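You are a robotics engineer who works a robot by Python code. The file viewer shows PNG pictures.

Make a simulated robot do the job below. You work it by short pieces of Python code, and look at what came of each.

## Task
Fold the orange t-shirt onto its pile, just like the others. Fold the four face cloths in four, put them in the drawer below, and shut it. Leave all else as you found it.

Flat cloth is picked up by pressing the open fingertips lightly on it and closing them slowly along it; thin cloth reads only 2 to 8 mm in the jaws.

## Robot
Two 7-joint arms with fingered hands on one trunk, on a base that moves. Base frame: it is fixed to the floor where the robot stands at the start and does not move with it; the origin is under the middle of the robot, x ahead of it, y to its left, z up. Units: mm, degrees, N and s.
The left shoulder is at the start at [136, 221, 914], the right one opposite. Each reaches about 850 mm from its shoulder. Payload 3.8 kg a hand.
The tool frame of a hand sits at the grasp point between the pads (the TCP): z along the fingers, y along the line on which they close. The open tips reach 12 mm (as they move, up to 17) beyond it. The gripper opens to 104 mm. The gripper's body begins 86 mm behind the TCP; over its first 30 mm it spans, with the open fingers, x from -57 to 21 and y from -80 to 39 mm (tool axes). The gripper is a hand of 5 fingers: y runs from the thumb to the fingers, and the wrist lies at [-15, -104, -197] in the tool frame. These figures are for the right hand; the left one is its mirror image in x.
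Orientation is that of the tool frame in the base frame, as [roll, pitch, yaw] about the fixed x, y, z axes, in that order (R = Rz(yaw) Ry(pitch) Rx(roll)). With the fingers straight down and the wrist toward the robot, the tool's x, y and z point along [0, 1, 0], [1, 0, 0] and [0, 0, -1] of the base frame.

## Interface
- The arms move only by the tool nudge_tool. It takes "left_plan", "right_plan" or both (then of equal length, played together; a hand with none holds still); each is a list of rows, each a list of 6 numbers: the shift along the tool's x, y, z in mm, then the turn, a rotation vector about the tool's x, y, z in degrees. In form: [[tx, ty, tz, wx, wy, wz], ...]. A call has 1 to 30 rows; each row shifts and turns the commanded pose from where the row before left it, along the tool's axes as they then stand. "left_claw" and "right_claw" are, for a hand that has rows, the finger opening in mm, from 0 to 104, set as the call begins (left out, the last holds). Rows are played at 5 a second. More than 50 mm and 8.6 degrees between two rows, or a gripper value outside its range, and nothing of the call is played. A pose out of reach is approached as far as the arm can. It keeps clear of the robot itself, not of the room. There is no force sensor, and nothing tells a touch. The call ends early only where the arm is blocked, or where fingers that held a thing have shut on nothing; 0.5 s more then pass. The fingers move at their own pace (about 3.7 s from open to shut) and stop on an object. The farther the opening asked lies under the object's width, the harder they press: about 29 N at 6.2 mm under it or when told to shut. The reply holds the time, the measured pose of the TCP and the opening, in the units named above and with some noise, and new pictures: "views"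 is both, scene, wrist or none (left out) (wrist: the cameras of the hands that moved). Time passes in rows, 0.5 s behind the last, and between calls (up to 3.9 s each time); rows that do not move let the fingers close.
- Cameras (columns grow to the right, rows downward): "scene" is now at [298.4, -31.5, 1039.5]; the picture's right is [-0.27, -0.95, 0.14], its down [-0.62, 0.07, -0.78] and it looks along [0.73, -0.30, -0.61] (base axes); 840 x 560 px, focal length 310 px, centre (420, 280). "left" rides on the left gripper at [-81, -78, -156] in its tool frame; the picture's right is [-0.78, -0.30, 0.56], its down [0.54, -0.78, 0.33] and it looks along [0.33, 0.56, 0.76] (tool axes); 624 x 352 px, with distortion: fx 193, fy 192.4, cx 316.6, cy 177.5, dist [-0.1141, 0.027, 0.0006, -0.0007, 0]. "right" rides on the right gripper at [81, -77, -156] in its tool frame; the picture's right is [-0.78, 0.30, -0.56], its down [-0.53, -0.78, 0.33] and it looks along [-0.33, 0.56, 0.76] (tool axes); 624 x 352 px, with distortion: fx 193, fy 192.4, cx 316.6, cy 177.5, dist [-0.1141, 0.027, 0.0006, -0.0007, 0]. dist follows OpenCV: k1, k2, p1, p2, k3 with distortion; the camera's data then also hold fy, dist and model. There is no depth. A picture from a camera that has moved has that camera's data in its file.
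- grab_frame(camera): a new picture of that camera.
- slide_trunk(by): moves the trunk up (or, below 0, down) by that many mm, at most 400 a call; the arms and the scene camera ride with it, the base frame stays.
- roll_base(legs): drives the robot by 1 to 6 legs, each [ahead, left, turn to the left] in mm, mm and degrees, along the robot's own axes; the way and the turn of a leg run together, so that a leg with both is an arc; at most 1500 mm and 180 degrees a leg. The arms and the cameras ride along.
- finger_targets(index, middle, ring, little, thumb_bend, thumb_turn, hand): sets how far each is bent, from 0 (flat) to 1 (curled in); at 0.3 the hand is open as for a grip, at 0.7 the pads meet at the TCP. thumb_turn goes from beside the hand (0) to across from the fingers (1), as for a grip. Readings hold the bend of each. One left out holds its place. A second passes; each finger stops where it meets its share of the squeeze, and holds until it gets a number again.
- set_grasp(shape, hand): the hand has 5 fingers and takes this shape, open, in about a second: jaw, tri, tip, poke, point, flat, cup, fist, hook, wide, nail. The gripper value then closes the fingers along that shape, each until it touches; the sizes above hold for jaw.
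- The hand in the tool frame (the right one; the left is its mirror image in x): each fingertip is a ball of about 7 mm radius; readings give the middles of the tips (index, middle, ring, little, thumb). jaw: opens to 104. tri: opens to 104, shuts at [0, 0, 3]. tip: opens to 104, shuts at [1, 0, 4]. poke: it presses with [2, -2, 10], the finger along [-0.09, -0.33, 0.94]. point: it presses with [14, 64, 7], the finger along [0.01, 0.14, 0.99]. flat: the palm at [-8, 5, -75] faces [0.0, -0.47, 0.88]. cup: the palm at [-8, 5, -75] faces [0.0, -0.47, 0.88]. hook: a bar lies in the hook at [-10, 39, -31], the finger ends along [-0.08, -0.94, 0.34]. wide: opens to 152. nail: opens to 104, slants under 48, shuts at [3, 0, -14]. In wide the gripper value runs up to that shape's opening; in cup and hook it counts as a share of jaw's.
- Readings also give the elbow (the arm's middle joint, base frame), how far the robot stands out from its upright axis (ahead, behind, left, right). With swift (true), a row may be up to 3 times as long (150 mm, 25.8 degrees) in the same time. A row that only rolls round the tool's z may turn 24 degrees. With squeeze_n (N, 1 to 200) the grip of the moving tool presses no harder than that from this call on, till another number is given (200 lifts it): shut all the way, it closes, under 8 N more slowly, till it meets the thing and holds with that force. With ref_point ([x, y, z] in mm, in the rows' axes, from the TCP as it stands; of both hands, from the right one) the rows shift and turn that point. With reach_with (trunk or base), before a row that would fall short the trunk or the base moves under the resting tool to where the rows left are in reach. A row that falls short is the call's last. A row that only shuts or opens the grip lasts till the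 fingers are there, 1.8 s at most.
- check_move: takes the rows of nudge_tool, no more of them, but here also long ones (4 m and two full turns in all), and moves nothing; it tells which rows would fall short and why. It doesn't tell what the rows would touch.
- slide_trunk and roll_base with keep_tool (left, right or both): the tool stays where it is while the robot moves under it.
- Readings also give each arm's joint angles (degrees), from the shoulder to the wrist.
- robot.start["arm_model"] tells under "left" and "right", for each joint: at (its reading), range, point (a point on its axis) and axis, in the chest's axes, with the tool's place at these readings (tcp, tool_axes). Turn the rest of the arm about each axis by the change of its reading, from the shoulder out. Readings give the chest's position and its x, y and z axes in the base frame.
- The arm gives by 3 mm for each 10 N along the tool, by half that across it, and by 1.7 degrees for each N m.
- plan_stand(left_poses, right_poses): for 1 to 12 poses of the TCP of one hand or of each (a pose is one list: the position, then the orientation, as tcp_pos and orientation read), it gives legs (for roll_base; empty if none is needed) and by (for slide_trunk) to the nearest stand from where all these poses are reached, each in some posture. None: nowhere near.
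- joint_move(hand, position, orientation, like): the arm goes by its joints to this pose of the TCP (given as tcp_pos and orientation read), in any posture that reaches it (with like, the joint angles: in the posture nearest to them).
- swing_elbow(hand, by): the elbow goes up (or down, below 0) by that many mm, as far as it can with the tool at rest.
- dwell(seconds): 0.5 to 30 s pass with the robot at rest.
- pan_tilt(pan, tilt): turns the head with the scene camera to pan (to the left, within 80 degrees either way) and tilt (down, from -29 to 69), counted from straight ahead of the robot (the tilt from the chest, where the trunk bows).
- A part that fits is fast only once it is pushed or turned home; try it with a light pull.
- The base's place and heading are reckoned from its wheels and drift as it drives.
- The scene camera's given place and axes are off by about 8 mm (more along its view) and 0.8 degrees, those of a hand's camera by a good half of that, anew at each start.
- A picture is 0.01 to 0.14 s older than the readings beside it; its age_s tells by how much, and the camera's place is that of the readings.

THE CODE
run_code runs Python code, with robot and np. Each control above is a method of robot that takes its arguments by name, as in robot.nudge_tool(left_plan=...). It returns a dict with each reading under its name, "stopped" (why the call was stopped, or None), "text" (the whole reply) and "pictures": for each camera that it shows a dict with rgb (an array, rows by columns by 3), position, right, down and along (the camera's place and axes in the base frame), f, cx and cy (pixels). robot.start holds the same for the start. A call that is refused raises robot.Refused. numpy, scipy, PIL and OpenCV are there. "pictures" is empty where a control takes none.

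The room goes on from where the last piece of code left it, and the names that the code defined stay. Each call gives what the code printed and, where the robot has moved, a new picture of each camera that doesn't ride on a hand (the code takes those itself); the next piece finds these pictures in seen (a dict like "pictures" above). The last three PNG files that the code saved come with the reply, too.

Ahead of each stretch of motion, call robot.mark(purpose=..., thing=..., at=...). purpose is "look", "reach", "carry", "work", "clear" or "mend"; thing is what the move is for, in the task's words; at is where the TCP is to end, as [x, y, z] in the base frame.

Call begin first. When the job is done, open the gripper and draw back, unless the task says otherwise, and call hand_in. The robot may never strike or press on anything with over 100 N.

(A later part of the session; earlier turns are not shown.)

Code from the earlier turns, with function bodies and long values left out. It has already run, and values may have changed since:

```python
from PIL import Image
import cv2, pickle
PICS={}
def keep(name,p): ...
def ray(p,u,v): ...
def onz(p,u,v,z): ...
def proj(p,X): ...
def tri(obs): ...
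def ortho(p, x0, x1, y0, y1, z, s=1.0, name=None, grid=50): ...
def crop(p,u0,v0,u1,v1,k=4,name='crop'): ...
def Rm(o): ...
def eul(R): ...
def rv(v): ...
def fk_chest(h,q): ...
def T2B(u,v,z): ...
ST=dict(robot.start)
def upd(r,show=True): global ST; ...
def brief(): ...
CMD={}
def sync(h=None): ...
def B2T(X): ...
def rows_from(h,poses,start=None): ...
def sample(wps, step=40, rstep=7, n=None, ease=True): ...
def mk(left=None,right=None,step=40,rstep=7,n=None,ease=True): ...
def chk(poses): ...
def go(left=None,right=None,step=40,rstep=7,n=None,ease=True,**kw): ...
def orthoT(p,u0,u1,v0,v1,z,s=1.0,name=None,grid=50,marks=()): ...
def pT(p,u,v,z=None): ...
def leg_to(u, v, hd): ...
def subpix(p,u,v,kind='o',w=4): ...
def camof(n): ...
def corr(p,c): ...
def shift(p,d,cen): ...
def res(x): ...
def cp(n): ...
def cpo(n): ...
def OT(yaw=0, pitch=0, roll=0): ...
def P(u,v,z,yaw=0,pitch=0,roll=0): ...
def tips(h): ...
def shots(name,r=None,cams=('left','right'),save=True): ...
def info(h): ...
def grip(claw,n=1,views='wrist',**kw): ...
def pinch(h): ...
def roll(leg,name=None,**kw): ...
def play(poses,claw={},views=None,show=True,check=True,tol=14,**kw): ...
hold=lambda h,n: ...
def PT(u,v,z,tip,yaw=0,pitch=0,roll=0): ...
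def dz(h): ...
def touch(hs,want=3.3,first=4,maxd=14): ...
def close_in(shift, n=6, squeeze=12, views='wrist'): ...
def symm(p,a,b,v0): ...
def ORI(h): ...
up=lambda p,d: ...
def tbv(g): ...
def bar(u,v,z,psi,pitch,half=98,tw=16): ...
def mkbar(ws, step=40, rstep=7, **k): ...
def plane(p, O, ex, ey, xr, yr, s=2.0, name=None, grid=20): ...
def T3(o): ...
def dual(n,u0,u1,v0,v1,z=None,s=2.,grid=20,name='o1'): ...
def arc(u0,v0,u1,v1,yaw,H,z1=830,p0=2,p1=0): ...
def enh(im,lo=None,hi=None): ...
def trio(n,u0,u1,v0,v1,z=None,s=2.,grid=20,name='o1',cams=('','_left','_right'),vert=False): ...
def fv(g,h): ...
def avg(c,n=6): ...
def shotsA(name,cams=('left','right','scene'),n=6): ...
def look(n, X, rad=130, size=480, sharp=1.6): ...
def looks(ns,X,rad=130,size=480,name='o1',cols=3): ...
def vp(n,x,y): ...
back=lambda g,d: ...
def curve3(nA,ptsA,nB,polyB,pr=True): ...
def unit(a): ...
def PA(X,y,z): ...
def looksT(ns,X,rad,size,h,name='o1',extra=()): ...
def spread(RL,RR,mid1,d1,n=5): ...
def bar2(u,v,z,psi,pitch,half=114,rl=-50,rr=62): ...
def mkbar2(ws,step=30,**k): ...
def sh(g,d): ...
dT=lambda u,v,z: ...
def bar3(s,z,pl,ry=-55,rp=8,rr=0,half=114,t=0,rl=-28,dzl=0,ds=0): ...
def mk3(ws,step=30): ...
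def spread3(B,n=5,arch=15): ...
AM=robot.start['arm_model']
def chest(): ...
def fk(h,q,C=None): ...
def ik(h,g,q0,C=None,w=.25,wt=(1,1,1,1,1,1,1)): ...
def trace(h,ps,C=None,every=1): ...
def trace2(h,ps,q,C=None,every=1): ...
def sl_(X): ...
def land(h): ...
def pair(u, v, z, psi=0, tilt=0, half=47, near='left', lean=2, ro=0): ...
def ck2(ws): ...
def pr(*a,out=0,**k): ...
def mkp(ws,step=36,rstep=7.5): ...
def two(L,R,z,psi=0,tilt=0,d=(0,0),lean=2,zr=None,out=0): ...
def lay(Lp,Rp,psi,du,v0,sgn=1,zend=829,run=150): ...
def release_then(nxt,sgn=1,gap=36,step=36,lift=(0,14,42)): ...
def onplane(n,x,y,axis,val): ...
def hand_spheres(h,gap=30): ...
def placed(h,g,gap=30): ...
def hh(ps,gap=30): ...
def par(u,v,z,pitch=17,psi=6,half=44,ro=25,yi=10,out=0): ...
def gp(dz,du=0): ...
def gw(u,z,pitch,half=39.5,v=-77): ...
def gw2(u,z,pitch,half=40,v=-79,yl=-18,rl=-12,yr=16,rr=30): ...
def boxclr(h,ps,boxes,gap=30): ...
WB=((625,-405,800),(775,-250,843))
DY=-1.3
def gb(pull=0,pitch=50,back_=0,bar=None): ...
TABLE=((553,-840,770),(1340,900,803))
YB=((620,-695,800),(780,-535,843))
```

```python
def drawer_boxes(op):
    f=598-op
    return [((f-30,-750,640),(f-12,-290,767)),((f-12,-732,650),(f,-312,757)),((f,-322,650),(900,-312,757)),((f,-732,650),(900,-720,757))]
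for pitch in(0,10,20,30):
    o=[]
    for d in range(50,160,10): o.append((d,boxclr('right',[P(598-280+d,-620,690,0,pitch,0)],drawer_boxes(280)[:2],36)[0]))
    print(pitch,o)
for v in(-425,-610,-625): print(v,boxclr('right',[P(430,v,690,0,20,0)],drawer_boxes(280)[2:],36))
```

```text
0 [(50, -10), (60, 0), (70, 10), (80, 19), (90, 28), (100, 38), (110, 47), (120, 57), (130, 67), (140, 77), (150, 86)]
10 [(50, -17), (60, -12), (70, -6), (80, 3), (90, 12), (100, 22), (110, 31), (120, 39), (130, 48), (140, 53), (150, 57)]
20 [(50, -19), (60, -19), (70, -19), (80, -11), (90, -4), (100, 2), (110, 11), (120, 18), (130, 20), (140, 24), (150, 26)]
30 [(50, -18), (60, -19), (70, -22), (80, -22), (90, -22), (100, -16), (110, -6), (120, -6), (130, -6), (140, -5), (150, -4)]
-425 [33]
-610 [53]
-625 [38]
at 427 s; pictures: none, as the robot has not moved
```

```python
robot.mark(purpose='work',thing='drawer',at=list(gb(298,38)[0]))
try:
    r=go(right=[gb(252,40)],step=12,show=False,tol=15,squeeze_n=26);info('right');print(pinch('right'))
    if ST['right_tcp_pos'][0]-CMD['right'][0][0]<12 and pinch('right').max()<15:
        r=go(right=[gb(298,38)],step=12,show=False,tol=15);info('right');print(pinch('right'))
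except RuntimeError as e: print(e)
shotsA('d5',n=2)
looks(['d5','d5_right'],[450,-450,700],220,760,'o1',cols=2)
```

```text
right cmd [ 286.1 -501.5  677.1] err [ 8.9 -0.7 -1.4] rot [-0.3  0.7 -0.6] gap 0.0 tipz [  2.9   2.   -0.4 -10.8   1.7] tipy [ 4.3 -2.2  0.2  9.6 -3.9] abs z [676.3 672.7 676.1 690.1 671.9]
[ 9.5 11.8]
right cmd [ 239.8 -500.5  676.7] err [ 9.5 -0.8 -1.7] rot [-0.5  0.5 -0.8] gap 0.0 tipz [  3.4   2.   -0.4 -10.8   0.9] tipy [ 3.9 -2.2  0.2  9.6 -2.5] abs z [674.8 672.1 675.5 689.5 672.7]
[ 9.2 11. ]
at 430 s; pictures: scene, o1.png
```

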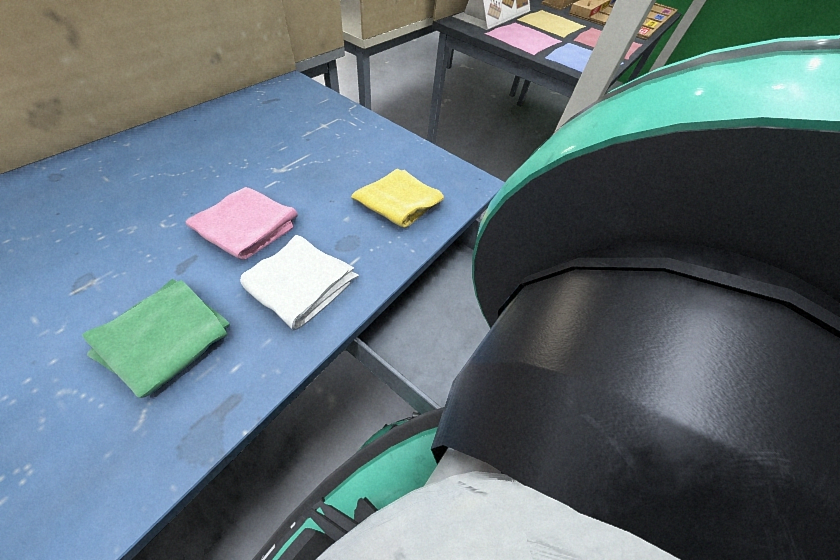

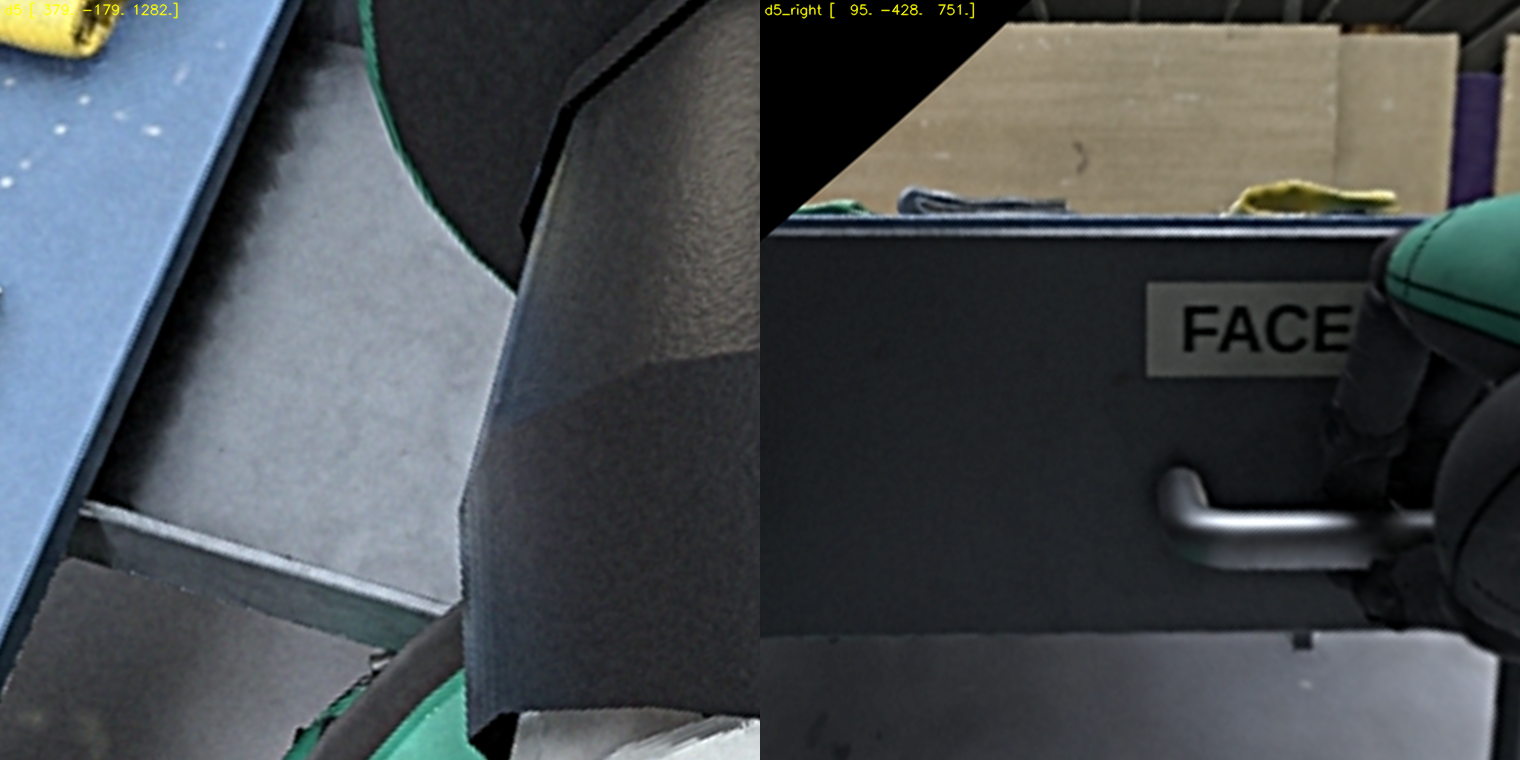

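```python
OP=289;DB=drawer_boxes(OP)
robot.mark(purpose='clear',thing='drawer',at=list(gb(290,38,50)[0]))
ps=[gb(292,38),gb(290,38)]+[gb(290,38)]*3
CM=CMD['right'];CMD['right']=ps[-1]
wp=[gb(290,38,45),P(225,-545,795,0,32,0),P(400,-625,820,-12,28,0),P(570,-635,862,-45,20,0),P(703,-555,885,-90,15,0)]
ps+=mk(right=wp,step=46,rstep=8)['right'];CMD['right']=CM
print(len(ps),boxclr('right',ps,DB+[TABLE,WB,YB],40));trace('right',ps,every=3);chk({'right':ps})
```

```text
27 [1, -1, -1, -1, -1, 14, 27, 26, 37, 41, 40, 19, 30, 60, 89, 71, 50, 47, 37, 23, 23, 11, 15, 19, 22, 23, 24]
1 [ 246. -501.  677.] [-65.  -2.  32.  81. -19.  72.  33.] 0.0 elb [  46. -343. 1051.]
4 [ 248. -501.  677.] [-65.  -2.  32.  81. -19.  72.  33.] 0.0 elb [  46. -343. 1051.]
7 [ 220. -500.  715.] [-66. -11.  44.  85. -30.  78.  42.] 0.1 elb [  45. -302. 1060.]
10 [ 232. -556.  800.] [-66. -17.  63. 103. -43.  76.  67.] 0.0 elb [  48. -275. 1068.]
13 [ 342. -611.  813.] [-64. -10.  60. 116. -49.  52.  84.] 0.0 elb [  46. -312. 1055.]
16 [ 457. -630.  833.] [-66.   3.  51. 131. -85.  18. 132.] 1.4 elb [  43. -376. 1063.]
19 [ 557. -635.  859.] [ -15.  -13.   52.  140. -162.   59.  172.] 0.1 elb [ 226. -297.  889.]
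22 [ 629. -621.  874.] [   5.  -23.   57.  136. -164.   58.  165.] 63.5 elb [ 326. -252.  886.]
25 [ 686. -579.  883.] [   9.  -23.   54.  132. -164.   57.  172.] 131.3 elb [ 343. -252.  887.]
27 [ 703. -555.  885.] [  10.  -23.   53.  130. -164.   58.  172.] 160.8 elb [ 353. -252.  888.]
right hand would fall short: row 19, 20, 21, 22, 23, 24, 25, 26, 27 (row 19: the arm would meet the robot's body; short by 16.0 mm and 3.0 degrees; another posture of the arm reaches the last pose; with reach_with the robot looks for a place from which the rows are in reach)
right fingertips at the last pose, as now bent (base frame): [[768.0, -482.0, 883.0], [750.0, -478.0, 882.0], [734.0, -481.0, 884.0], [719.0, -490.0, 898.0], [761.0, -476.0, 883.0]]
at 430 s; pictures: scene
```

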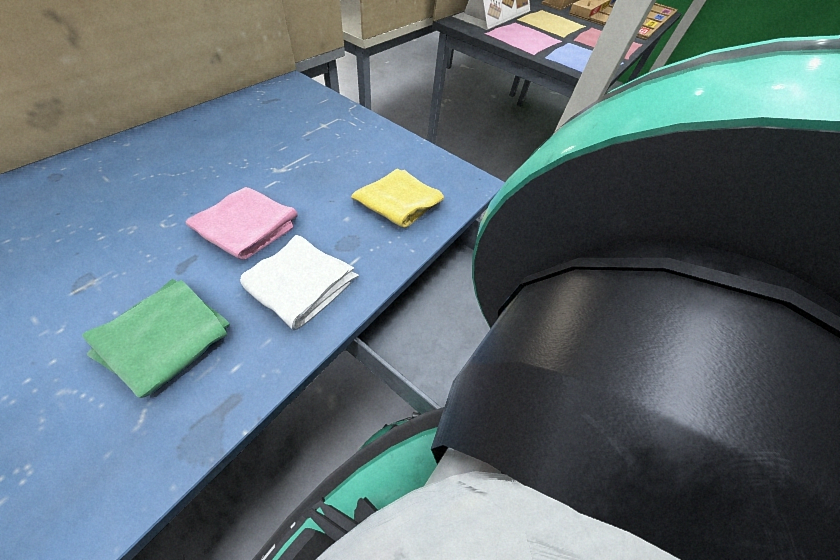

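```python
def sim(h,ps,q,C=None):
    Q=[];E=[];EL=[]
    for g in ps:
        q,e=ik(h,g,q,C);Q.append(q);E.append(e);EL.append(B2T(fk(h,q,C)[2][3]))
    return np.array(Q),np.array(E),np.array(EL)
def pathfrom(g0,wp,step=40,rstep=8): return sample({'right':[g0]+wp},step,rstep,None,True)['right']
def slot(v): return [P(572,v,838,DY,40,0),P(515,v,815,DY,38,0),P(495,v,760,DY,30,0),P(490,v,712,DY,24,0),P(420,v,694,DY,12,0)]
hy=P(703,-555,885,-90,15,0)
py=[P(703,-560,822,-90,15,0),P(665,-572,834,-52,28,0),P(615,-604,837,-16,38,0)]+slot(-620)
pk=[P(440,-620,800,-5,20,0),P(600,-560,890,-45,18,0),P(872,-300,885,-88,15,0),P(872,-305,822,-88,15,0)]
ps=pathfrom(hy,py+pk)
lo,hi=np.array(AM['right']['range']).T
for seed in([45,30,-30,100,0,-110,100],[60,60,-60,110,40,-105,130],[80,80,-85,115,65,-90,150],[30,60,-30,110,40,-110,110]):
    q0,e=ik('right',hy,np.array(seed,float))
    for _ in range(3): q0,e=ik('right',hy,q0)
    Q,E,EL=sim('right',ps,q0)
    print(q0.round(),round(e,1),'elb',B2T(fk('right',q0)[2][3]).round(),'maxerr',E.max().round(1),'margin',np.minimum(Q-lo,hi-Q).min(0).round(),'maxstep',np.abs(np.diff(Q,axis=0)).max().round())
    for i in range(3,len(ps),5): print('    ',B2T(ps[i][0]).round(),Q[i].round(),E[i].round(1),EL[i].round())
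```

```text
[  18.   18.   -2.  113.  -38. -115.   68.] 0.0 elb [ 397. -435.  898.] maxerr 230.8 margin [ 0.  0. 93.  0.  0.  3.  0.] maxstep 118.0
     [ 698. -564.  824.] [  6.  20.  -2. 114. -35. -99.  73.] 0.0 [ 336. -444.  890.]
     [ 657. -576.  835.] [-31.  34.  13. 132. -27. -61.  73.] 0.0 [ 187. -508.  959.]
     [ 599. -612.  838.] [-56.  28.  39. 122. -30.   6.  77.] 0.0 [ 100. -489. 1031.]
     [ 493. -620.  737.] [-61.  25.  37. 107. -33.  25.  72.] 0.0 [  83. -475. 1046.]
     [ 433. -620.  776.] [-66.  12.  50. 119. -66.  33. 105.] 0.1 [  51. -419. 1065.]
     [ 563. -578.  884.] [ -17.  -10.   49.  144. -156.   67.  172.] 22.2 [ 217. -312.  891.]
     [ 725. -457.  890.] [  -4.  -23.   33.  136. -164.   54.  172.] 121.1 [ 289. -243.  890.]
     [ 861. -312.  887.] [   4.  -23.   16.  107. -164.   18.  172.] 218.6 [ 332. -237.  892.]
[  76.   68.  -86.  113.   38. -115.  129.] 0.0 elb [ 438. -606. 1118.] maxerr 22.2 margin [83. 16. 34.  0. 71.  0.  0.] maxstep 28.0
     [ 698. -564.  824.] [  70.   69.  -92.  114.   26. -104.  130.] 0.0 [ 425. -609. 1105.]
     [ 657. -576.  835.] [  64.   92. -103.  132.  -13.  -80.  123.] 0.0 [ 320. -636. 1150.]
     [ 599. -612.  838.] [  52.  112. -110.  122.  -78.  -51.  161.] 0.1 [ 243. -623. 1217.]
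     [ 493. -620.  737.] [  31.  102. -111.  108.  -90.  -60.  172.] 2.2 [ 285. -634. 1192.]
     [ 433. -620.  776.] [  26.  116. -110.  120.  -91.  -54.  172.] 4.4 [ 265. -616. 1260.]
     [ 563. -578.  884.] [ 25. 127. -74. 144. -18. -48. 141.] 22.2 [ 272. -593. 1312.]
     [ 725. -457.  890.] [  43.   58.  -53.  125.   10. -114.  102.] 0.0 [ 426. -582. 1034.]
     [ 861. -312.  887.] [  87.   15.  -95.   67.   44. -115.  128.] 0.0 [ 600. -397. 1111.]
[  85.   68.  -96.  113.   42. -113.  132.] 0.0 elb [ 443. -606. 1134.] maxerr 22.2 margin [83. 16. 29.  0. 69.  0.  0.] maxstep 28.0
     [ 698. -564.  824.] [  80.   69. -103.  114.   29. -103.  133.] 0.0 [ 433. -609. 1119.]
     [ 657. -576.  835.] [  75.   92. -114.  132.  -13.  -80.  123.] 0.0 [ 318. -636. 1148.]
     [ 599. -612.  838.] [  63.  114. -118.  122.  -80.  -47.  160.] 0.1 [ 224. -619. 1206.]
     [ 493. -620.  737.] [  34.  102. -113.  108.  -91.  -60.  172.] 2.2 [ 282. -634. 1192.]
     [ 433. -620.  776.] [  28.  116. -111.  120.  -91.  -53.  172.] 4.4 [ 262. -616. 1259.]
     [ 563. -578.  884.] [ 25. 127. -74. 144. -18. -47. 141.] 22.2 [ 270. -594. 1311.]
     [ 725. -457.  890.] [  43.   58.  -53.  125.   10. -114.  102.] 0.0 [ 427. -582. 1035.]
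     [ 861. -312.  887.] [  87.   15.  -95.   67.   44. -115.  128.] 0.0 [ 600. -397. 1111.]
[  76.   68.  -86.  113.   38. -115.  129.] 0.0 elb [ 438. -606. 1117.] maxerr 22.2 margin [83. 16. 34.  0. 71.  0.  0.] maxstep 28.0
     [ 698. -564.  824.] [  70.   69.  -92.  114.   26. -104.  130.] 0.0 [ 425. -609. 1105.]
     [ 657. -576.  835.] [  64.   92. -103.  132.  -13.  -80.  123.] 0.0 [ 320. -636. 1150.]
     [ 599. -612.  838.] [  52.  112. -110.  122.  -78.  -51.  161.] 0.1 [ 243. -623. 1217.]
     [ 493. -620.  737.] [  31.  102. -111.  108.  -90.  -60.  172.] 2.2 [ 285. -634. 1192.]
     [ 433. -620.  776.] [  26.  116. -110.  120.  -91.  -54.  172.] 4.4 [ 265. -616. 1260.]
     [ 563. -578.  884.] [ 25. 127. -74. 144. -18. -48. 141.] 22.2 [ 272. -593. 1312.]
     [ 725. -457.  890.] [  43.   58.  -53.  125.   10. -114.  102.] 0.0 [ 426. -582. 1034.]
     [ 861. -312.  887.] [  87.   15.  -95.   67.   44. -115.  128.] 0.0 [ 600. -397. 1111.]
at 430 s; pictures: none, as the robot has not moved
```

```python
def chestat(u,v,hd,dz):
    t=dz/125.;R0=rv([0,0,hd]);b=T2B(u,v,0)
    return (b+R0@np.array([3.3-27.3*t,0,1170.3+dz]),R0@rv([0,6.9-5.5*t,0]))
print(chest()[0],chestat(279.2,-121.6,4.6,0)[0])
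def slot(v): return [P(572,v,838,DY,36,0),P(515,v,815,DY,34,0),P(495,v,760,DY,28,0),P(490,v,712,DY,22,0),P(420,v,694,DY,12,0)]
def upfrom(v): return [P(425,v,770,DY,24,0),P(540,v+15,870,-12,32,0)]
jobs=([P(703,-560,822,-90,15,0),P(665,-572,834,-52,26,0),P(615,-604,837,-16,34,0)]+slot(-620)+upfrom(-620)
 +[P(660,-380,895,-55,22,0),P(700,-280,880,-90,15,0),P(700,-282,822,-90,15,0),P(665,-330,834,-52,26,0),P(615,-400,837,-16,34,0)]+slot(-425)+upfrom(-425)
 +[P(715,-120,880,0,18,0),P(722,-120,822,0,15,0),P(665,-300,834,20,28,0),P(620,-560,837,12,34,0)]+slot(-620))
ps=pathfrom(hy,jobs,48,8.4);print(len(ps))
for (u,v,hd,dz) in[(170,-135,4.7,0),(170,-135,4.7,50),(140,-135,4.7,0),(190,-135,4.7,80)]:
  C=chestat(u,v,hd,dz)
  for seed in([35,25,-20,85,-10,-100,80],[60,50,-60,90,35,-95,120]):
    q0,e=ik('right',hy,np.array(seed,float),C)
    Q,E,EL=sim('right',ps,q0,C)
    print((u,v,hd,dz),q0.round(),'maxerr',E.max().round(1),'at',int(E.argmax()),B2T(ps[int(E.argmax())][0]).round(),'margin',np.minimum(Q-lo,hi-Q).min(0).round(),'maxstep',np.abs(np.diff(Q,axis=0)).max().round(),'min elbow z',EL[:,2].min().round())
```

```text
[ 294.1  -90.1 1169.6] [ 293.98904109  -90.47068066 1170.3       ]
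106
(170, -135, 4.7, 0) [  42.   26.  -22.   85.  -20. -115.   84.] maxerr 103.9 at 44 [ 700. -282.  822.] margin [ 0.  0. 88.  0. 89.  2. 13.] maxstep 47.0 min elbow z 912.0
(170, -135, 4.7, 0) [  68.   47.  -69.   85.   25. -114.  114.] maxerr 20.4 at 70 [ 494. -419.  849.] margin [60. 29.  0.  0. 71.  0.  1.] maxstep 28.0 min elbow z 1039.0
(170, -135, 4.7, 50) [  39.   24.  -24.   77.  -21. -108.   89.] maxerr 130.0 at 44 [ 700. -282.  822.] margin [ 0.  0. 96.  5. 78.  9.  1.] maxstep 33.0 min elbow z 949.0
(170, -135, 4.7, 50) [  64.   43.  -71.   77.   23. -108.  116.] maxerr 0.8 at 38 [ 675. -344.  894.] margin [74. 25.  0.  5. 73.  0.  0.] maxstep 22.0 min elbow z 1071.0
(140, -135, 4.7, 0) [  48.   23.  -24.   76.  -21. -111.   85.] maxerr 113.2 at 44 [ 700. -282.  822.] margin [ 0.  0. 88.  0. 60.  6.  1.] maxstep 25.0 min elbow z 948.0
(140, -135, 4.7, 0) [  71.   42.  -70.   76.   24. -111.  111.] maxerr 9.2 at 70 [ 494. -419.  849.] margin [62. 25.  0.  0. 75.  0.  2.] maxstep 20.0 min elbow z 1036.0
(190, -135, 4.7, 80) [  33.   24.  -24.   78.  -21. -106.   92.] maxerr 0.1 at 32 [ 593. -538.  885.] margin [16.  8. 93. 10. 70.  0.  2.] maxstep 22.0 min elbow z 965.0
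(190, -135, 4.7, 80) [  59.   44.  -72.   78.   23. -106.  119.] maxerr 1.2 at 38 [ 675. -344.  894.] margin [81. 25.  0. 10. 73.  0.  0.] maxstep 18.0 min elbow z 1089.0
at 430 s; pictures: none, as the robot has not moved
```

```python
C=chestat(190,-112,4.7,80)
rel=[gb(292,38),gb(290,38)]+[gb(290,38)]*3
out=pathfrom(rel[-1],[gb(290,38,42),P(222,-520,745,DY,34,0)],30)
Q,E,EL=sim('right',rel+out,np.array(ST['right_joint angles'],float));print(Q[-1].round(),E.max().round(1),boxclr('right',out,DB,34))
g1=P(222-89,-520+10,825,DY,34,0);q,e=ik('right',g1,Q[-1],C)
p2=pathfrom(g1,[P(380,-600,850,DY,34,0),P(560,-612,875,-12,32,0),P(655,-580,888,-52,24,0),hy],48,8.4)
Q,E,EL=sim('right',p2+ps,q,C)
print(len(p2),'maxerr',E.max().round(1),'margin',np.minimum(Q-lo,hi-Q).min(0).round(),'maxstep',np.abs(np.diff(Q,axis=0)).max().round())
for i in range(0,len(Q),5): print('    ',B2T((p2+ps)[i][0]).round(),Q[i].round(),E[i].round(1),EL[i].round())
print(boxclr('right',p2,DB+[TABLE,WB,YB],40))
```

```text
[-66. -15.  53.  94. -38.  77.  53.] 0.1 [10, 25, 28, 27, 27]
23 maxerr 4.5 margin [ 0.  6. 92. 10. 63.  0.  0.] maxstep 23.0
     [ 150. -519.  826.] [-65. -17.  55.  98. -43.  74.  59.] 0.0 [ -50. -266. 1128.]
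     [ 338. -593.  845.] [-56.   1.  50. 109. -52.  47.  80.] 0.0 [ -32. -357. 1083.]
     [ 550. -612.  874.] [-55.  49.  28. 112. -51. -10. 109.] 0.2 [  64. -560. 1132.]
     [ 643. -586.  887.] [ -8.  57. -12. 112. -12. -67.  87.] 0.0 [ 201. -576. 1083.]
     [ 695. -560.  887.] [ 27.  30. -21.  86. -19. -99.  87.] 0.0 [ 333. -475. 1022.]
     [ 702. -561.  822.] [ 30.  24. -23.  69. -22. -94.  96.] 0.0 [ 354. -446. 1019.]
     [ 671. -570.  833.] [  9.  43. -25.  96. -21. -76.  91.] 0.0 [ 253. -526. 1031.]
     [ 633. -593.  836.] [-17.  67. -17. 104. -34. -43. 111.] 0.0 [ 186. -598. 1124.]
     [ 541. -621.  830.] [-66.  75.  15.  98. -98. -35. 172.] 2.4 [ 149. -616. 1198.]
     [ 445. -620.  698.] [-33.  77. -32.  86. -95. -31. 172.] 3.2 [ 173. -613. 1167.]
     [ 470. -617.  829.] [-33. 105. -47. 108. -70. -61. 171.] 0.0 [ 252. -622. 1282.]
     [ 593. -538.  885.] [-20.  87. -24. 124. -22. -61. 119.] 0.2 [ 215. -625. 1211.]
     [ 665. -367.  895.] [  23.   26.  -43.  106.  -27. -107.   87.] 0.0 [ 319. -448. 1001.]
     [ 700. -280.  881.] [  36.  -11.  -25.   65.  -48. -115.   98.] 0.0 [ 386. -269. 1022.]
     [ 687. -301.  828.] [  23.   -2.  -33.   77.  -49. -101.   94.] 0.0 [ 330. -313.  981.]
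     [ 652. -350.  835.] [  5.  25. -38. 106. -44. -81.  85.] 0.0 [ 238. -441.  977.]
     [ 600. -413.  838.] [-15.  61. -32. 119. -50. -49. 106.] 0.0 [ 178. -580. 1092.]
     [ 494. -425.  750.] [-27.  67. -37. 112. -68. -44. 126.] 0.0 [ 157. -594. 1123.]
     [ 424. -425.  761.] [-36.  77. -40. 120. -68. -54. 130.] 0.0 [ 167. -613. 1168.]
     [ 550. -405.  871.] [-22.  73. -32. 132. -44. -61. 108.] 0.0 [ 183. -608. 1147.]
     [ 660. -225.  878.] [ 15.  33. -49. 117. -24. -67.  67.] 0.0 [ 275. -478. 1001.]
     [ 720. -120.  843.] [ 28.  13. -53.  92. -16. -64.  59.] 0.0 [ 346. -381.  993.]
     [ 675. -262.  832.] [ 15.  48. -48. 109. -12. -31.  62.] 0.0 [ 265. -537. 1044.]
     [ 642. -445.  836.] [-19.  57.  -9. 104. -23.  -1.  73.] 0.0 [ 169. -576. 1088.]
     [ 586. -613.  838.] [-36.  46.  19.  94. -21.  14.  68.] 0.0 [ 102. -547. 1078.]
     [ 491. -620.  717.] [-37.  40.  13.  83. -24.  16.  65.] 0.0 [  84. -524. 1064.]
[118, 96, 77, 58, 48, 55, 79, 106, 83, 70, 51, 41, 39, 28, 21, 22, 23, 24, 24, 25, 25, 24, 24]
at 430 s; pictures: none, as the robot has not moved
```

```python
robot.mark(purpose='clear',thing='drawer',at=list(T2B(222,-520,745)))
r=play({'right':rel+out},claw={'right':34},show=False)
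robot.mark(purpose='reach',thing='yellow face cloth',at=list(T2B(703,-560,822)))
r=upd(robot.slide_trunk(by=80),False);sync()
print(B2T(CMD['right'][0]),B2T(CMD['left'][0]))
roll(leg_to(190,-112,4.7));brief()
shotsA('d6',n=3)
Image.fromarray(PICS['d6']['rgb']).resize((1260,840),Image.BICUBIC).save('o1.png')
```

```text
STOPPED the arm was blocked; the commanded pose is now the measured one
[ 224.30609826 -522.27974715  776.9       ] [770.23959398  67.9118389  960.9       ]
base T [ 186.3 -114. ] hd 4.5 t 435.1 L [684.4  72.  961. ] R [ 133.6 -513.7  776.6]
t 435.1 base [197.5, -93.2, 4.5] chest [197.5, -91.9, 1196.4] pitch 5.5 travel [-268.0, 189.0] out [550.0, 370.0, 580.0, 470.0] head [-51.9, 52.1]
  left [672.6, 145.5, 961.0] [156.4, 18.3, 68.1] gap 34.3 q [50.3, 83.2, -61.6, 121.8, 69.5, -16.7, 29.1] elb [250.0, 420.9, 1160.3]
  right [188.3, -496.3, 776.6] [145.5, -0.2, 94.4] gap 34.9 q [-67.2, -15.8, 53.1, 95.4, -38.3, 75.8, 54.9] elb [-20.0, -272.8, 1090.1]
at 435 s; pictures: scene, o1.png
```

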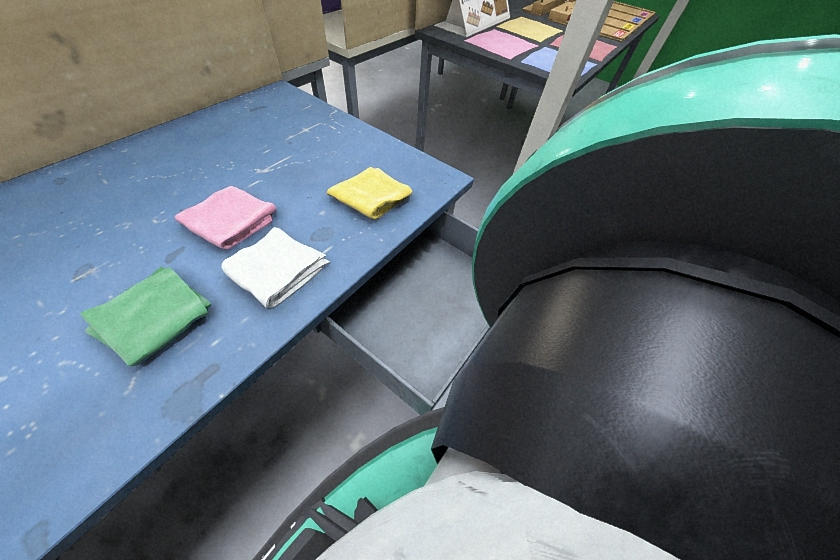

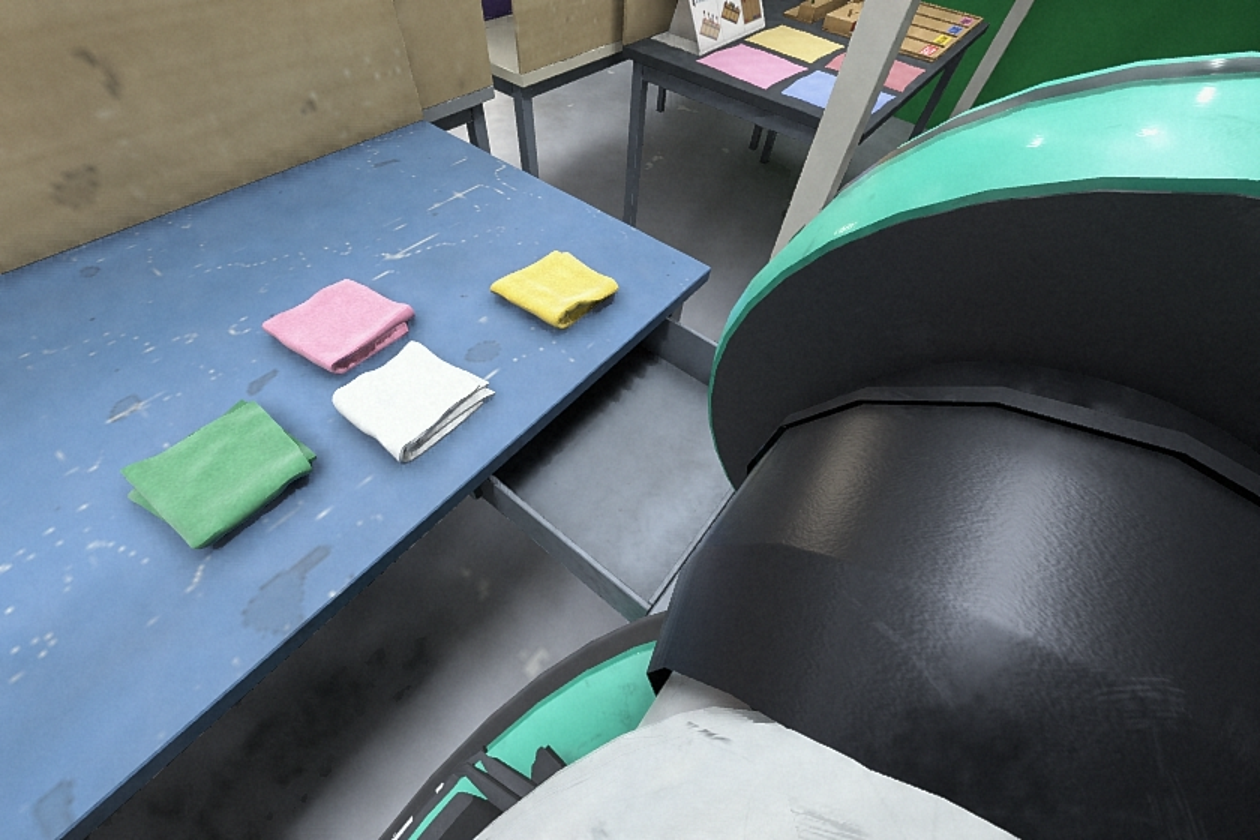

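```python
def slot(v,yo=0,ze=694): return [P(572,v,838,DY+yo,34,0),P(515,v,815,DY+yo,32,0),P(495,v,760,DY+yo,27,0),P(490,v,712,DY+yo,22,0),P(420,v,ze,DY+yo,12,0)]
def upfrom(v,yo=0): return [P(425,v,770,DY+yo,24,0),P(540,v+15,870,-8+yo,32,0)]
def joblist(yo):
    return ([P(260,-560,830,DY+yo,34,0),P(400,-605,840,DY+yo,34,0),P(560,-612,868,-12+yo,32,0),P(655,-580,885,-52+yo,24,0),P(703,-555,880,-90+yo,15,0),
  P(703,-560,822,-90+yo,15,0),P(665,-572,834,-52+yo,26,0),P(615,-604,837,-16+yo,32,0)]+slot(-620,yo)+upfrom(-620,yo)
 +[P(660,-380,890,-55+yo,22,0),P(700,-280,880,-90+yo,15,0),P(700,-282,822,-90+yo,15,0),P(665,-330,834,-52+yo,26,0),P(615,-400,837,-16+yo,32,0)]+slot(-425,yo)+upfrom(-425,yo)
 +[P(715,-120,880,yo,18,0),P(722,-120,822,yo,15,0),P(665,-300,834,20+yo,28,0),P(620,-560,837,12+yo,32,0)]+slot(-620,yo))
for yo in(0,15,25):
  for dz in(27,80):
    C=chestat(186.3,-114,4.5,dz);g0=up(CMD['right'],dz-27);pp=pathfrom(g0,joblist(yo),48,8.4)
    q,e=ik('right',g0,np.array(ST['right_joint angles'],float),C)
    Q,E,EL=sim('right',pp,q,C);m=np.minimum(Q-lo,hi-Q)[8:]
    print(yo,dz,'maxerr',E.max().round(1),B2T(pp[int(E.argmax())][0]).round(),'margin',m.min(0).round(),'maxstep',np.abs(np.diff(Q,axis=0)).max().round(),'elbow z',EL[:,2].min().round(),EL[:,2].max().round())
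```

```text
0 27 maxerr 17.0 [ 703. -561.  822.] margin [ 0.  0. 66.  0. 80.  0.  0.] maxstep 19.0 elbow z 902.0 1284.0
0 80 maxerr 3.8 [ 484. -620.  707.] margin [ 0. 11. 92. 11. 63.  0.  0.] maxstep 24.0 elbow z 970.0 1297.0
15 27 maxerr 28.5 [ 544. -621.  831.] margin [ 0.  0. 67.  5. 68.  0.  0.] maxstep 33.0 elbow z 916.0 1281.0
15 80 maxerr 43.2 [ 702. -561.  822.] margin [ 0.  0. 53. 15. 63.  0.  0.] maxstep 27.0 elbow z 1000.0 1310.0
25 27 maxerr 44.7 [ 577. -619.  838.] margin [ 0.  8. 23.  9. 72.  0.  0.] maxstep 30.0 elbow z 933.0 1291.0
25 80 maxerr 57.5 [ 489. -620.  710.] margin [ 0.  0. 61. 19. 54.  5.  0.] maxstep 50.0 elbow z 999.0 1309.0
at 435 s; pictures: none, as the robot has not moved
```

```python
def swivels(g,C,seeds):
    o=[]
    for s in seeds:
        q,e=ik('right',g,np.array(s,float),C)
        if e<1 and all(np.abs(q-x).max()>8 for x in o): o.append(q)
    return o
seeds=[[25,5,10,80,-45,-110,60],[35,20,-15,80,-25,-105,75],[45,32,-40,80,0,-105,90],[60,42,-65,80,22,-105,105],[85,45,-95,80,45,-100,120]]
def job(name,yo):
    if name=='y': return [P(703,-555,880,-90+yo,15,0),P(703,-560,822,-90+yo,15,0),P(665,-572,834,-52+yo,26,0),P(615,-604,837,-16+yo,32,0)]+slot(-620,yo)+upfrom(-620,yo)
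    return [P(700,-280,880,-90+yo,15,0),P(700,-282,822,-90+yo,15,0),P(665,-330,834,-52+yo,26,0),P(615,-400,837,-16+yo,32,0)]+slot(-425,yo)+upfrom(-425,yo)
for name in'yw':
 for dz in(27,80):
  C=chestat(186.3,-114,4.5,dz)
  for yo in(0,15):
    J=job(name,yo);pp=pathfrom(J[0],J[1:],48,8.4)
    for q in swivels(J[0],C,seeds):
        Q,E,EL=sim('right',pp,q,C);m=np.minimum(Q-lo,hi-Q)
        if E.max()<3: print(name,dz,yo,q.round(),'err',E.max().round(1),'margin',m.min(0).round(),'step',np.abs(np.diff(Q,axis=0)).max().round(),'travel',np.abs(np.diff(Q,axis=0)).sum().round(),'end',Q[-1].round())
```

```text
y 27 0 [ 33.   5.   3.  84. -49. -99.  69.] err 1.6 margin [  0.  28. 105.  23. 115.  19.  77.] step 18.0 travel 677.0 end [-66.  49.  41. 121. -33.  -7.  95.]
y 27 0 [  34.   21.  -13.   84.  -29. -108.   81.] err 1.6 margin [  0.  43. 105.  23. 125.  10.  76.] step 14.0 travel 611.0 end [-66.  49.  41. 121. -33.  -7.  96.]
y 27 0 [  59.   48.  -63.   84.   20. -110.  112.] err 2.5 margin [93. 35. 45. 23. 76.  7.  0.] step 21.0 travel 589.0 end [ 37. 111. -88. 121. -67. -40. 158.]
y 27 0 [  84.   51.  -98.   84.   41. -103.  125.] err 2.8 margin [89. 31. 15. 23. 69. 14.  0.] step 25.0 travel 636.0 end [  65.  112. -110.  121.  -68.  -31.  152.]
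y 27 15 [ 26.   8.   4.  95. -41. -91.  59.] err 0.5 margin [  0.  31. 102.  31. 123.  27.  85.] step 17.0 travel 714.0 end [-63.  50.  44. 112. -28.  15.  87.]
y 27 15 [  27.   26.  -12.   95.  -23. -100.   72.] err 0.1 margin [  0.  48. 102.  31. 134.  18.  85.] step 13.0 travel 601.0 end [-63.  50.  44. 112. -28.  15.  87.]
y 80 0 [ 31.   5.   3.  75. -49. -93.  76.] err 0.0 margin [  6.  28. 116.  32. 115.  25.  88.] step 13.0 travel 564.0 end [-52.  44.  28. 112. -16.  -3.  68.]
y 80 0 [  32.   19.  -15.   75.  -29. -101.   87.] err 0.1 margin [ 10.  41. 114.  32. 115.  17.  73.] step 17.0 travel 636.0 end [-53.  45.  28. 112. -41.  -4.  94.]
y 80 15 [ 23.   7.   3.  86. -42. -84.  65.] err 0.0 margin [  2.  30. 115.  41. 121.  34. 100.] step 13.0 travel 585.0 end [-57.  54.  30. 103.  -5.  15.  61.]
y 80 15 [ 24.  24. -14.  86. -24. -93.  78.] err 0.0 margin [  9.  46. 114.  41. 128.  26.  86.] step 14.0 travel 571.0 end [-52.  49.  30. 103. -29.  17.  81.]
w 27 0 [  36.  -20.  -15.   73.  -65. -115.   87.] err 2.0 margin [  0.   3. 120.   0. 100.   2.  78.] step 13.0 travel 724.0 end [-48.  33.   9. 143. -28. -32.  60.]
w 27 0 [  90.   12. -109.   73.   65. -115.  149.] err 0.1 margin [66. 32.  0.  0. 98.  2. 23.] step 17.0 travel 680.0 end [  80.   93. -132.  143.  -42.  -64.  116.]
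w 27 15 [  86.   19. -102.   85.   49. -115.  139.] err 0.2 margin [69. 38.  0.  4. 79.  2. 30.] step 18.0 travel 730.0 end [  78.  103. -127.  139.  -55.  -39.  121.]
w 80 0 [  35.  -19.  -13.   62.  -61. -109.   96.] err 0.7 margin [  5.   4. 120.  11.  86.   8.  66.] step 14.0 travel 793.0 end [-44.  45.  -2. 132. -46. -36.  85.]
w 80 0 [  37.  -12.  -25.   62.  -47. -115.  100.] err 0.1 margin [ 30.  10. 106.  11.  97.   3.  42.] step 14.0 travel 681.0 end [-24.  77. -32. 132. -47. -58. 113.]
w 80 0 [  74.   10.  -97.   62.   47. -115.  142.] err 0.0 margin [ 81.  28.   0.  11. 104.   3.  26.] step 15.0 travel 607.0 end [  77.   80. -137.  132.  -44.  -70.  125.]
w 80 15 [  26.  -15.  -19.   76.  -59. -102.   83.] err 0.1 margin [  5.   8. 120.  15. 106.  15.  81.] step 15.0 travel 671.0 end [-49.  45.   8. 129. -36. -14.  75.]
w 80 15 [  33.   -2.  -35.   76.  -38. -112.   92.] err 0.2 margin [43. 20. 94. 15. 80.  6. 29.] step 20.0 travel 666.0 end [-14.  90. -44. 129. -60. -47. 129.]
w 80 15 [  37.    3.  -43.   76.  -27. -115.   98.] err 0.2 margin [60. 25. 77. 15. 83.  3. 28.] step 17.0 travel 614.0 end [  3.  90. -61. 129. -60. -47. 129.]
w 80 15 [  66.   17.  -87.   76.   27. -115.  129.] err 0.1 margin [96. 36.  6. 15. 85.  3. 24.] step 17.0 travel 614.0 end [  72.   90. -129.  129.  -60.  -47.  130.]
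w 80 15 [  75.   16. -100.   76.   41. -111.  136.] err 0.1 margin [81. 35.  0. 15. 86.  7. 22.] step 17.0 travel 631.0 end [  78.   90. -135.  129.  -60.  -47.  130.]
at 435 s; pictures: none, as the robot has not moved
```

```python
YO=12
robot.mark(purpose='reach',thing='yellow face cloth',at=list(T2B(703,-560,822)))
ps=mk(right=[P(215,-545,805,DY,32,0),P(380,-598,812,DY+4,32,0)],step=46);print(boxclr('right',ps['right'],DB,36))
r=play(ps,claw={'right':42},show=False)
r=upd(robot.slide_trunk(by=53),False);sync();print(r['stopped'],B2T(CMD['right'][0]),ST['chest position'])
ps=mk(right=[P(560,-612,870,-12+YO,30,0),P(655,-580,885,-52+YO,22,0),P(703,-552,880,-90+YO,15,0)],step=46,rstep=8.2)
trace('right',ps['right'],every=3);print(boxclr('right',ps['right'],DB+[TABLE,WB,YB],42))
r=play(ps)
shotsA('e0',n=3)
looks(['e0','e0_right'],[705,-580,820],110,760,'o1',cols=2)
ims=[orthoT(cp(n),600,820,-720,-480,820,3,None,grid=20) for n in('d6','e0','e0_right')]
Image.fromarray(np.hstack(ims)).save('o2.png')
```

```text
[102, 79, 55, 43, 20, 23, 41, 50]
None [ 379.09680747 -598.34193449  864.6       ] [183.6, -92.9, 1249.4]
1 [ 403. -601.  865.] [-65.  23.  42. 112. -36.  29.  77.] 0.0 elb [ -32. -461. 1129.]
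4 [ 531. -611.  868.] [-55.  47.  32. 107. -34.   9.  87.] 0.0 elb [  53. -554. 1126.]
7 [ 605. -604.  876.] [-46.  67.  17. 110. -20. -24.  93.] 0.0 elb [ 133. -603. 1155.]
10 [ 652. -581.  885.] [ -7.  59. -11. 110.  -5. -60.  81.] 0.0 elb [ 199. -582. 1091.]
13 [ 686. -564.  884.] [ 16.  41. -20.  98. -12. -84.  80.] 0.0 elb [ 276. -519. 1031.]
16 [ 703. -552.  880.] [ 28.  30. -23.  84. -17. -97.  86.] 0.0 elb [ 335. -473. 1024.]
[105, 103, 75, 58, 42, 32, 34, 22, 18, 20, 21, 21, 21, 21, 20, 20]
right T [ 703.2 -550.9  879. ] err [ 0.1  1.1 -1. ] rot 0.6 gap 41.4 q [ 30.  33. -28.  84. -12. -98.  88.] elb [ 339. -485. 1035.] t 442.2
at 442 s; pictures: scene, o1.png
```

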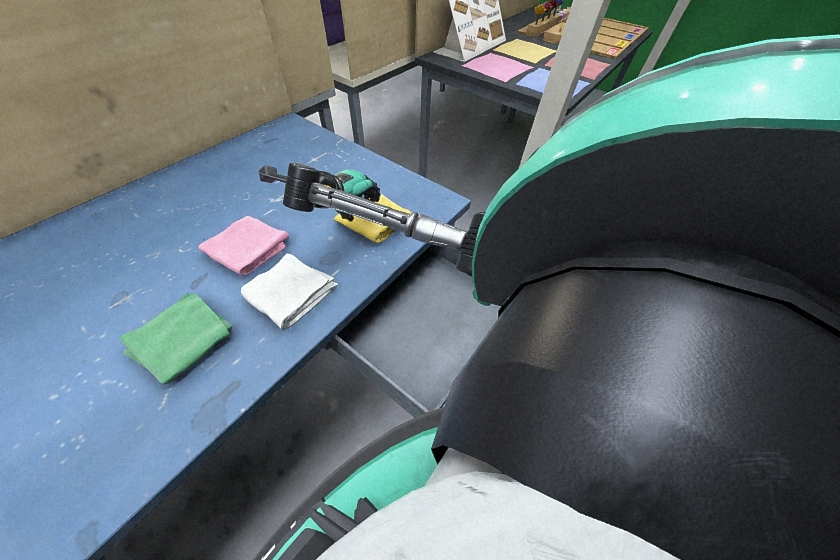

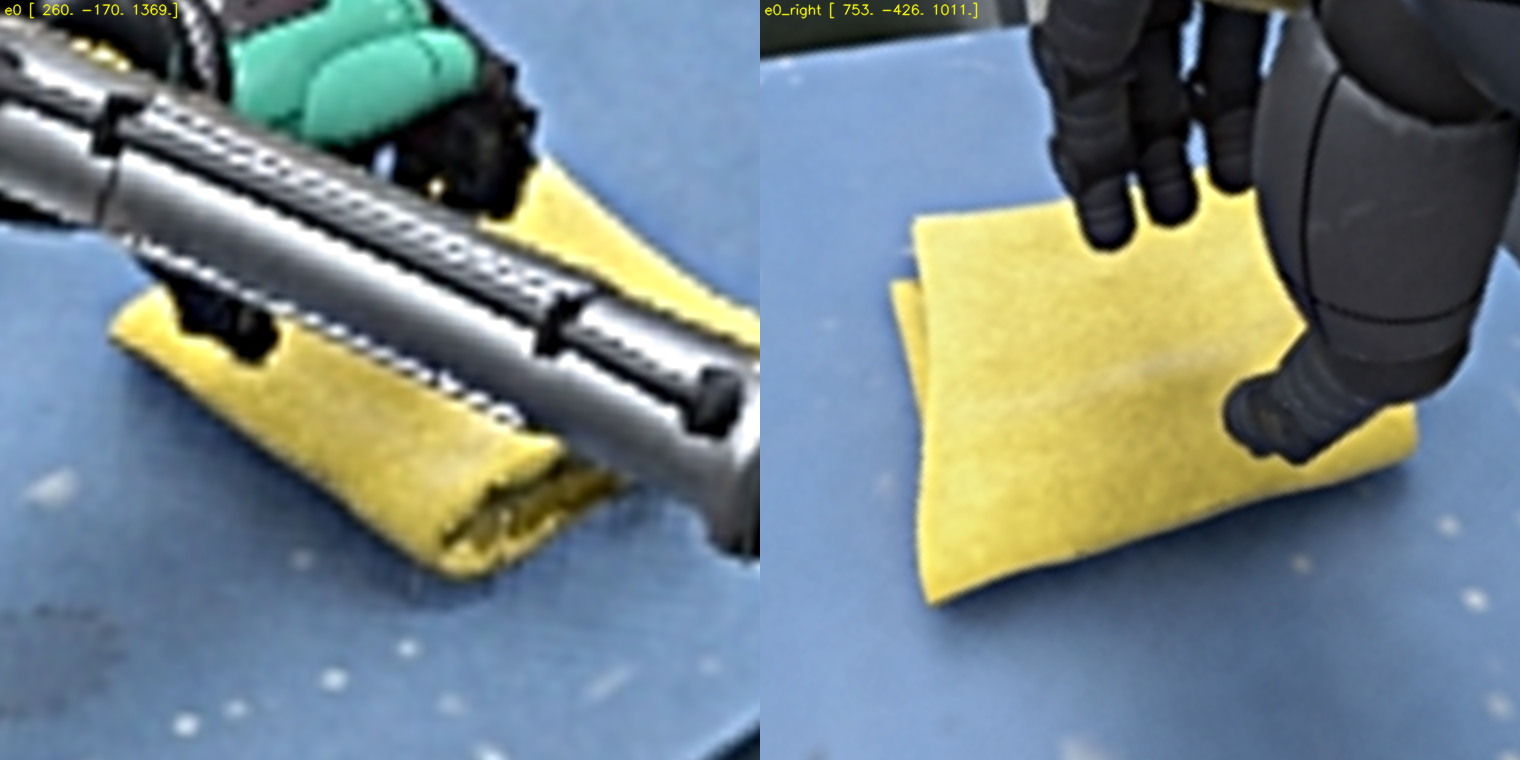

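```python
print('far',T3([vp('e0',108,335),vp('e0_right',170,603)]))
print('near',T3([vp('e0',462,577),vp('e0_right',655,450)]))
curve3('e0_right',[(260,568),(340,550),(430,522),(520,497),(600,473)],'e0',[(108,337),(200,402),(290,470),(380,540),(462,578)])
ims=[orthoT(cp(n),600,820,-700,-500,815,3,None,grid=20) for n in('d6','e0','e0_right')]
Image.fromarray(np.hstack(ims)).save('o2.png')
```

```text
far (array([ 773.1, -531.6,  819.7]), [2.6, 2.6])
near (array([ 635.5, -542.6,  812.9]), [4.2, 4.2])
(260, 568) (array([ 751.2, -518.5,  843.2]), [0.0, 0.0]) [108. 337.]
(340, 550) (array([ 735.4, -509.5,  857.4]), [0.1, 0.1]) [115. 342.]
(430, 522) (array([ 715.9, -510.8,  856.6]), [0.0, 0.0]) [165. 377.]
(520, 497) (array([ 697.7, -508.1,  861.4]), [0.0, 0.0]) [200. 402.]
(600, 473) (array([ 679. , -509.1,  860.3]), [0.0, 0.0]) [248. 438.]
at 442 s; pictures: o2.png
```

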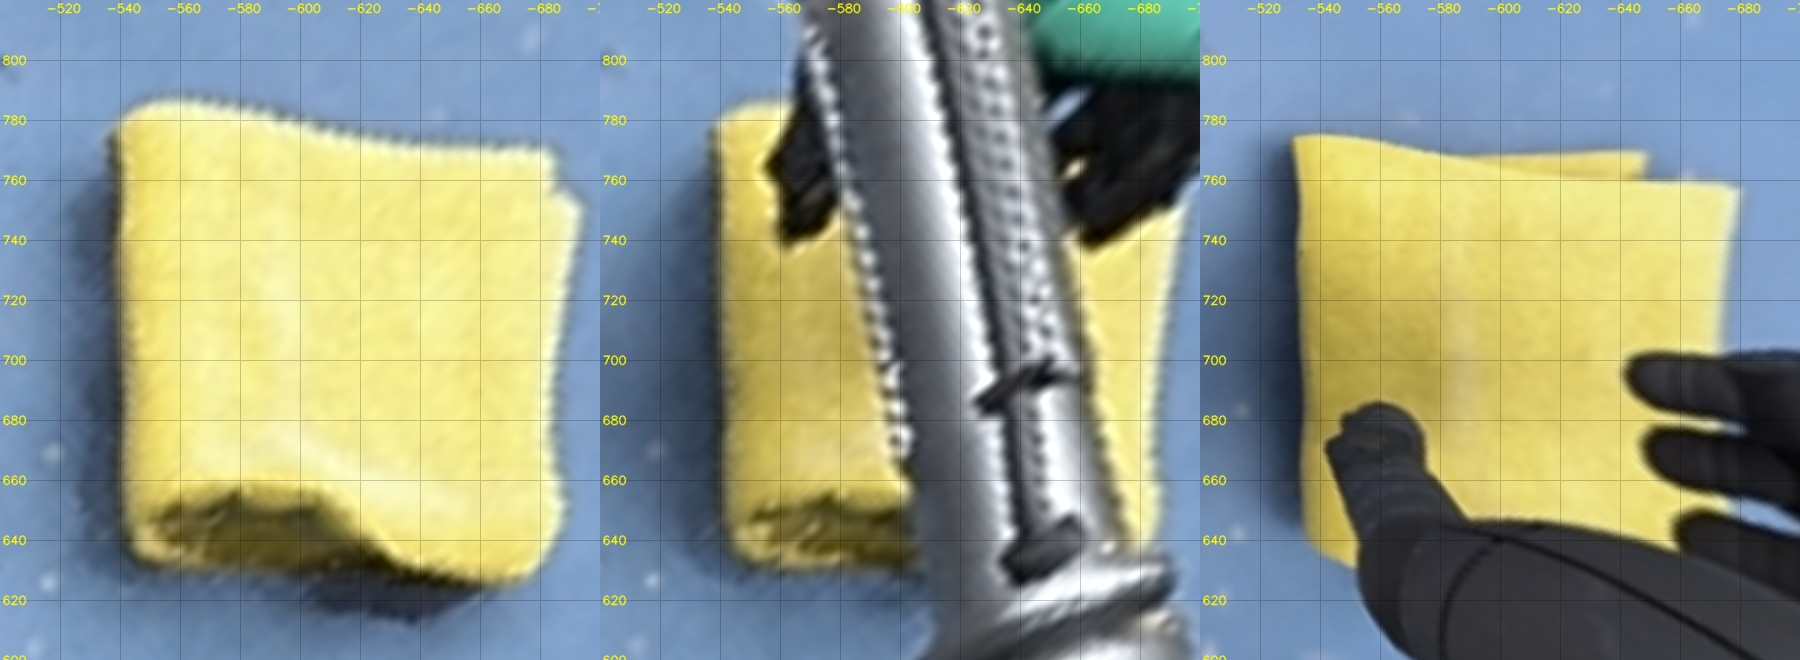

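```python
def nosepinch(u,v,yaw,gap=42,pitch=14,roll_=0,z=810.5,f=10,thing=''):
    tip=(0,-gap/2-8,3);g=PT(u,v,z,tip,yaw,pitch,roll_);d=g[1][:,1].copy();d[2]=0;d/=np.linalg.norm(d)
    robot.mark(purpose='reach',thing=thing,at=list(g[0]))
    go(right=[(g[0]-d*2+[0,0,30],g[1]),g],step=22,claw={'right':gap},show=False);info('right')
    e=ST['right_tcp_pos'][2]-CMD['right'][0][2]
    if e<0.6: play({'right':[up(CMD['right'],-2.5)]},show=False,check=False);info('right')
    p,R_=CMD['right'];n_=int(round(gap/5.6))
    play({'right':[(p+d*f*min(1,(i+1)/n_)+[0,0,4*min(1,(i+1)/n_)**2],R_) for i in range(n_+2)]},claw={'right':0},squeeze_n=14,show=False,check=False)
    info('right');print(pinch('right'))
nosepinch(698,-523,-90+YO,thing='yellow face cloth')
shotsA('e1',n=2)
looks(['e1','e1_right'],[705,-580,820],110,760,'o1',cols=2)
```

```text
right cmd [ 703.7 -549.8  820.4] err [-0.3  1.6 -0.5] rot [ 0.1 -0.3  0. ] gap 41.4 tipz [  4.7   4.1   0.3 -12.8   2.7] tipy [ 28.3  27.2  28.4  29.4 -29.6] abs z [822.1 822.5 826.6 839.6 810.2]
right cmd [ 703.7 -549.8  817.9] err [-1.   1.4 -0.4] rot [ 0.  -0.3  0. ] gap 41.4 tipz [  4.7   4.1   0.3 -12.8   2.7] tipy [ 28.3  27.2  28.4  29.4 -29.6] abs z [819.8 820.2 824.2 837.3 807.7]
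right cmd [ 705.8 -559.6  821.9] err [-0.3  1.3 -0. ] rot [ 0.  -0.2 -0. ] gap 0.0 tipz [  4.9   4.5   1.1 -11.8   4. ] tipy [  4.1   5.5  -0.2   1.4 -14.7] abs z [818.1 818.9 820.9 833.8 814.5]
[19.6 23.2]
at 447 s; pictures: scene, o1.png
```

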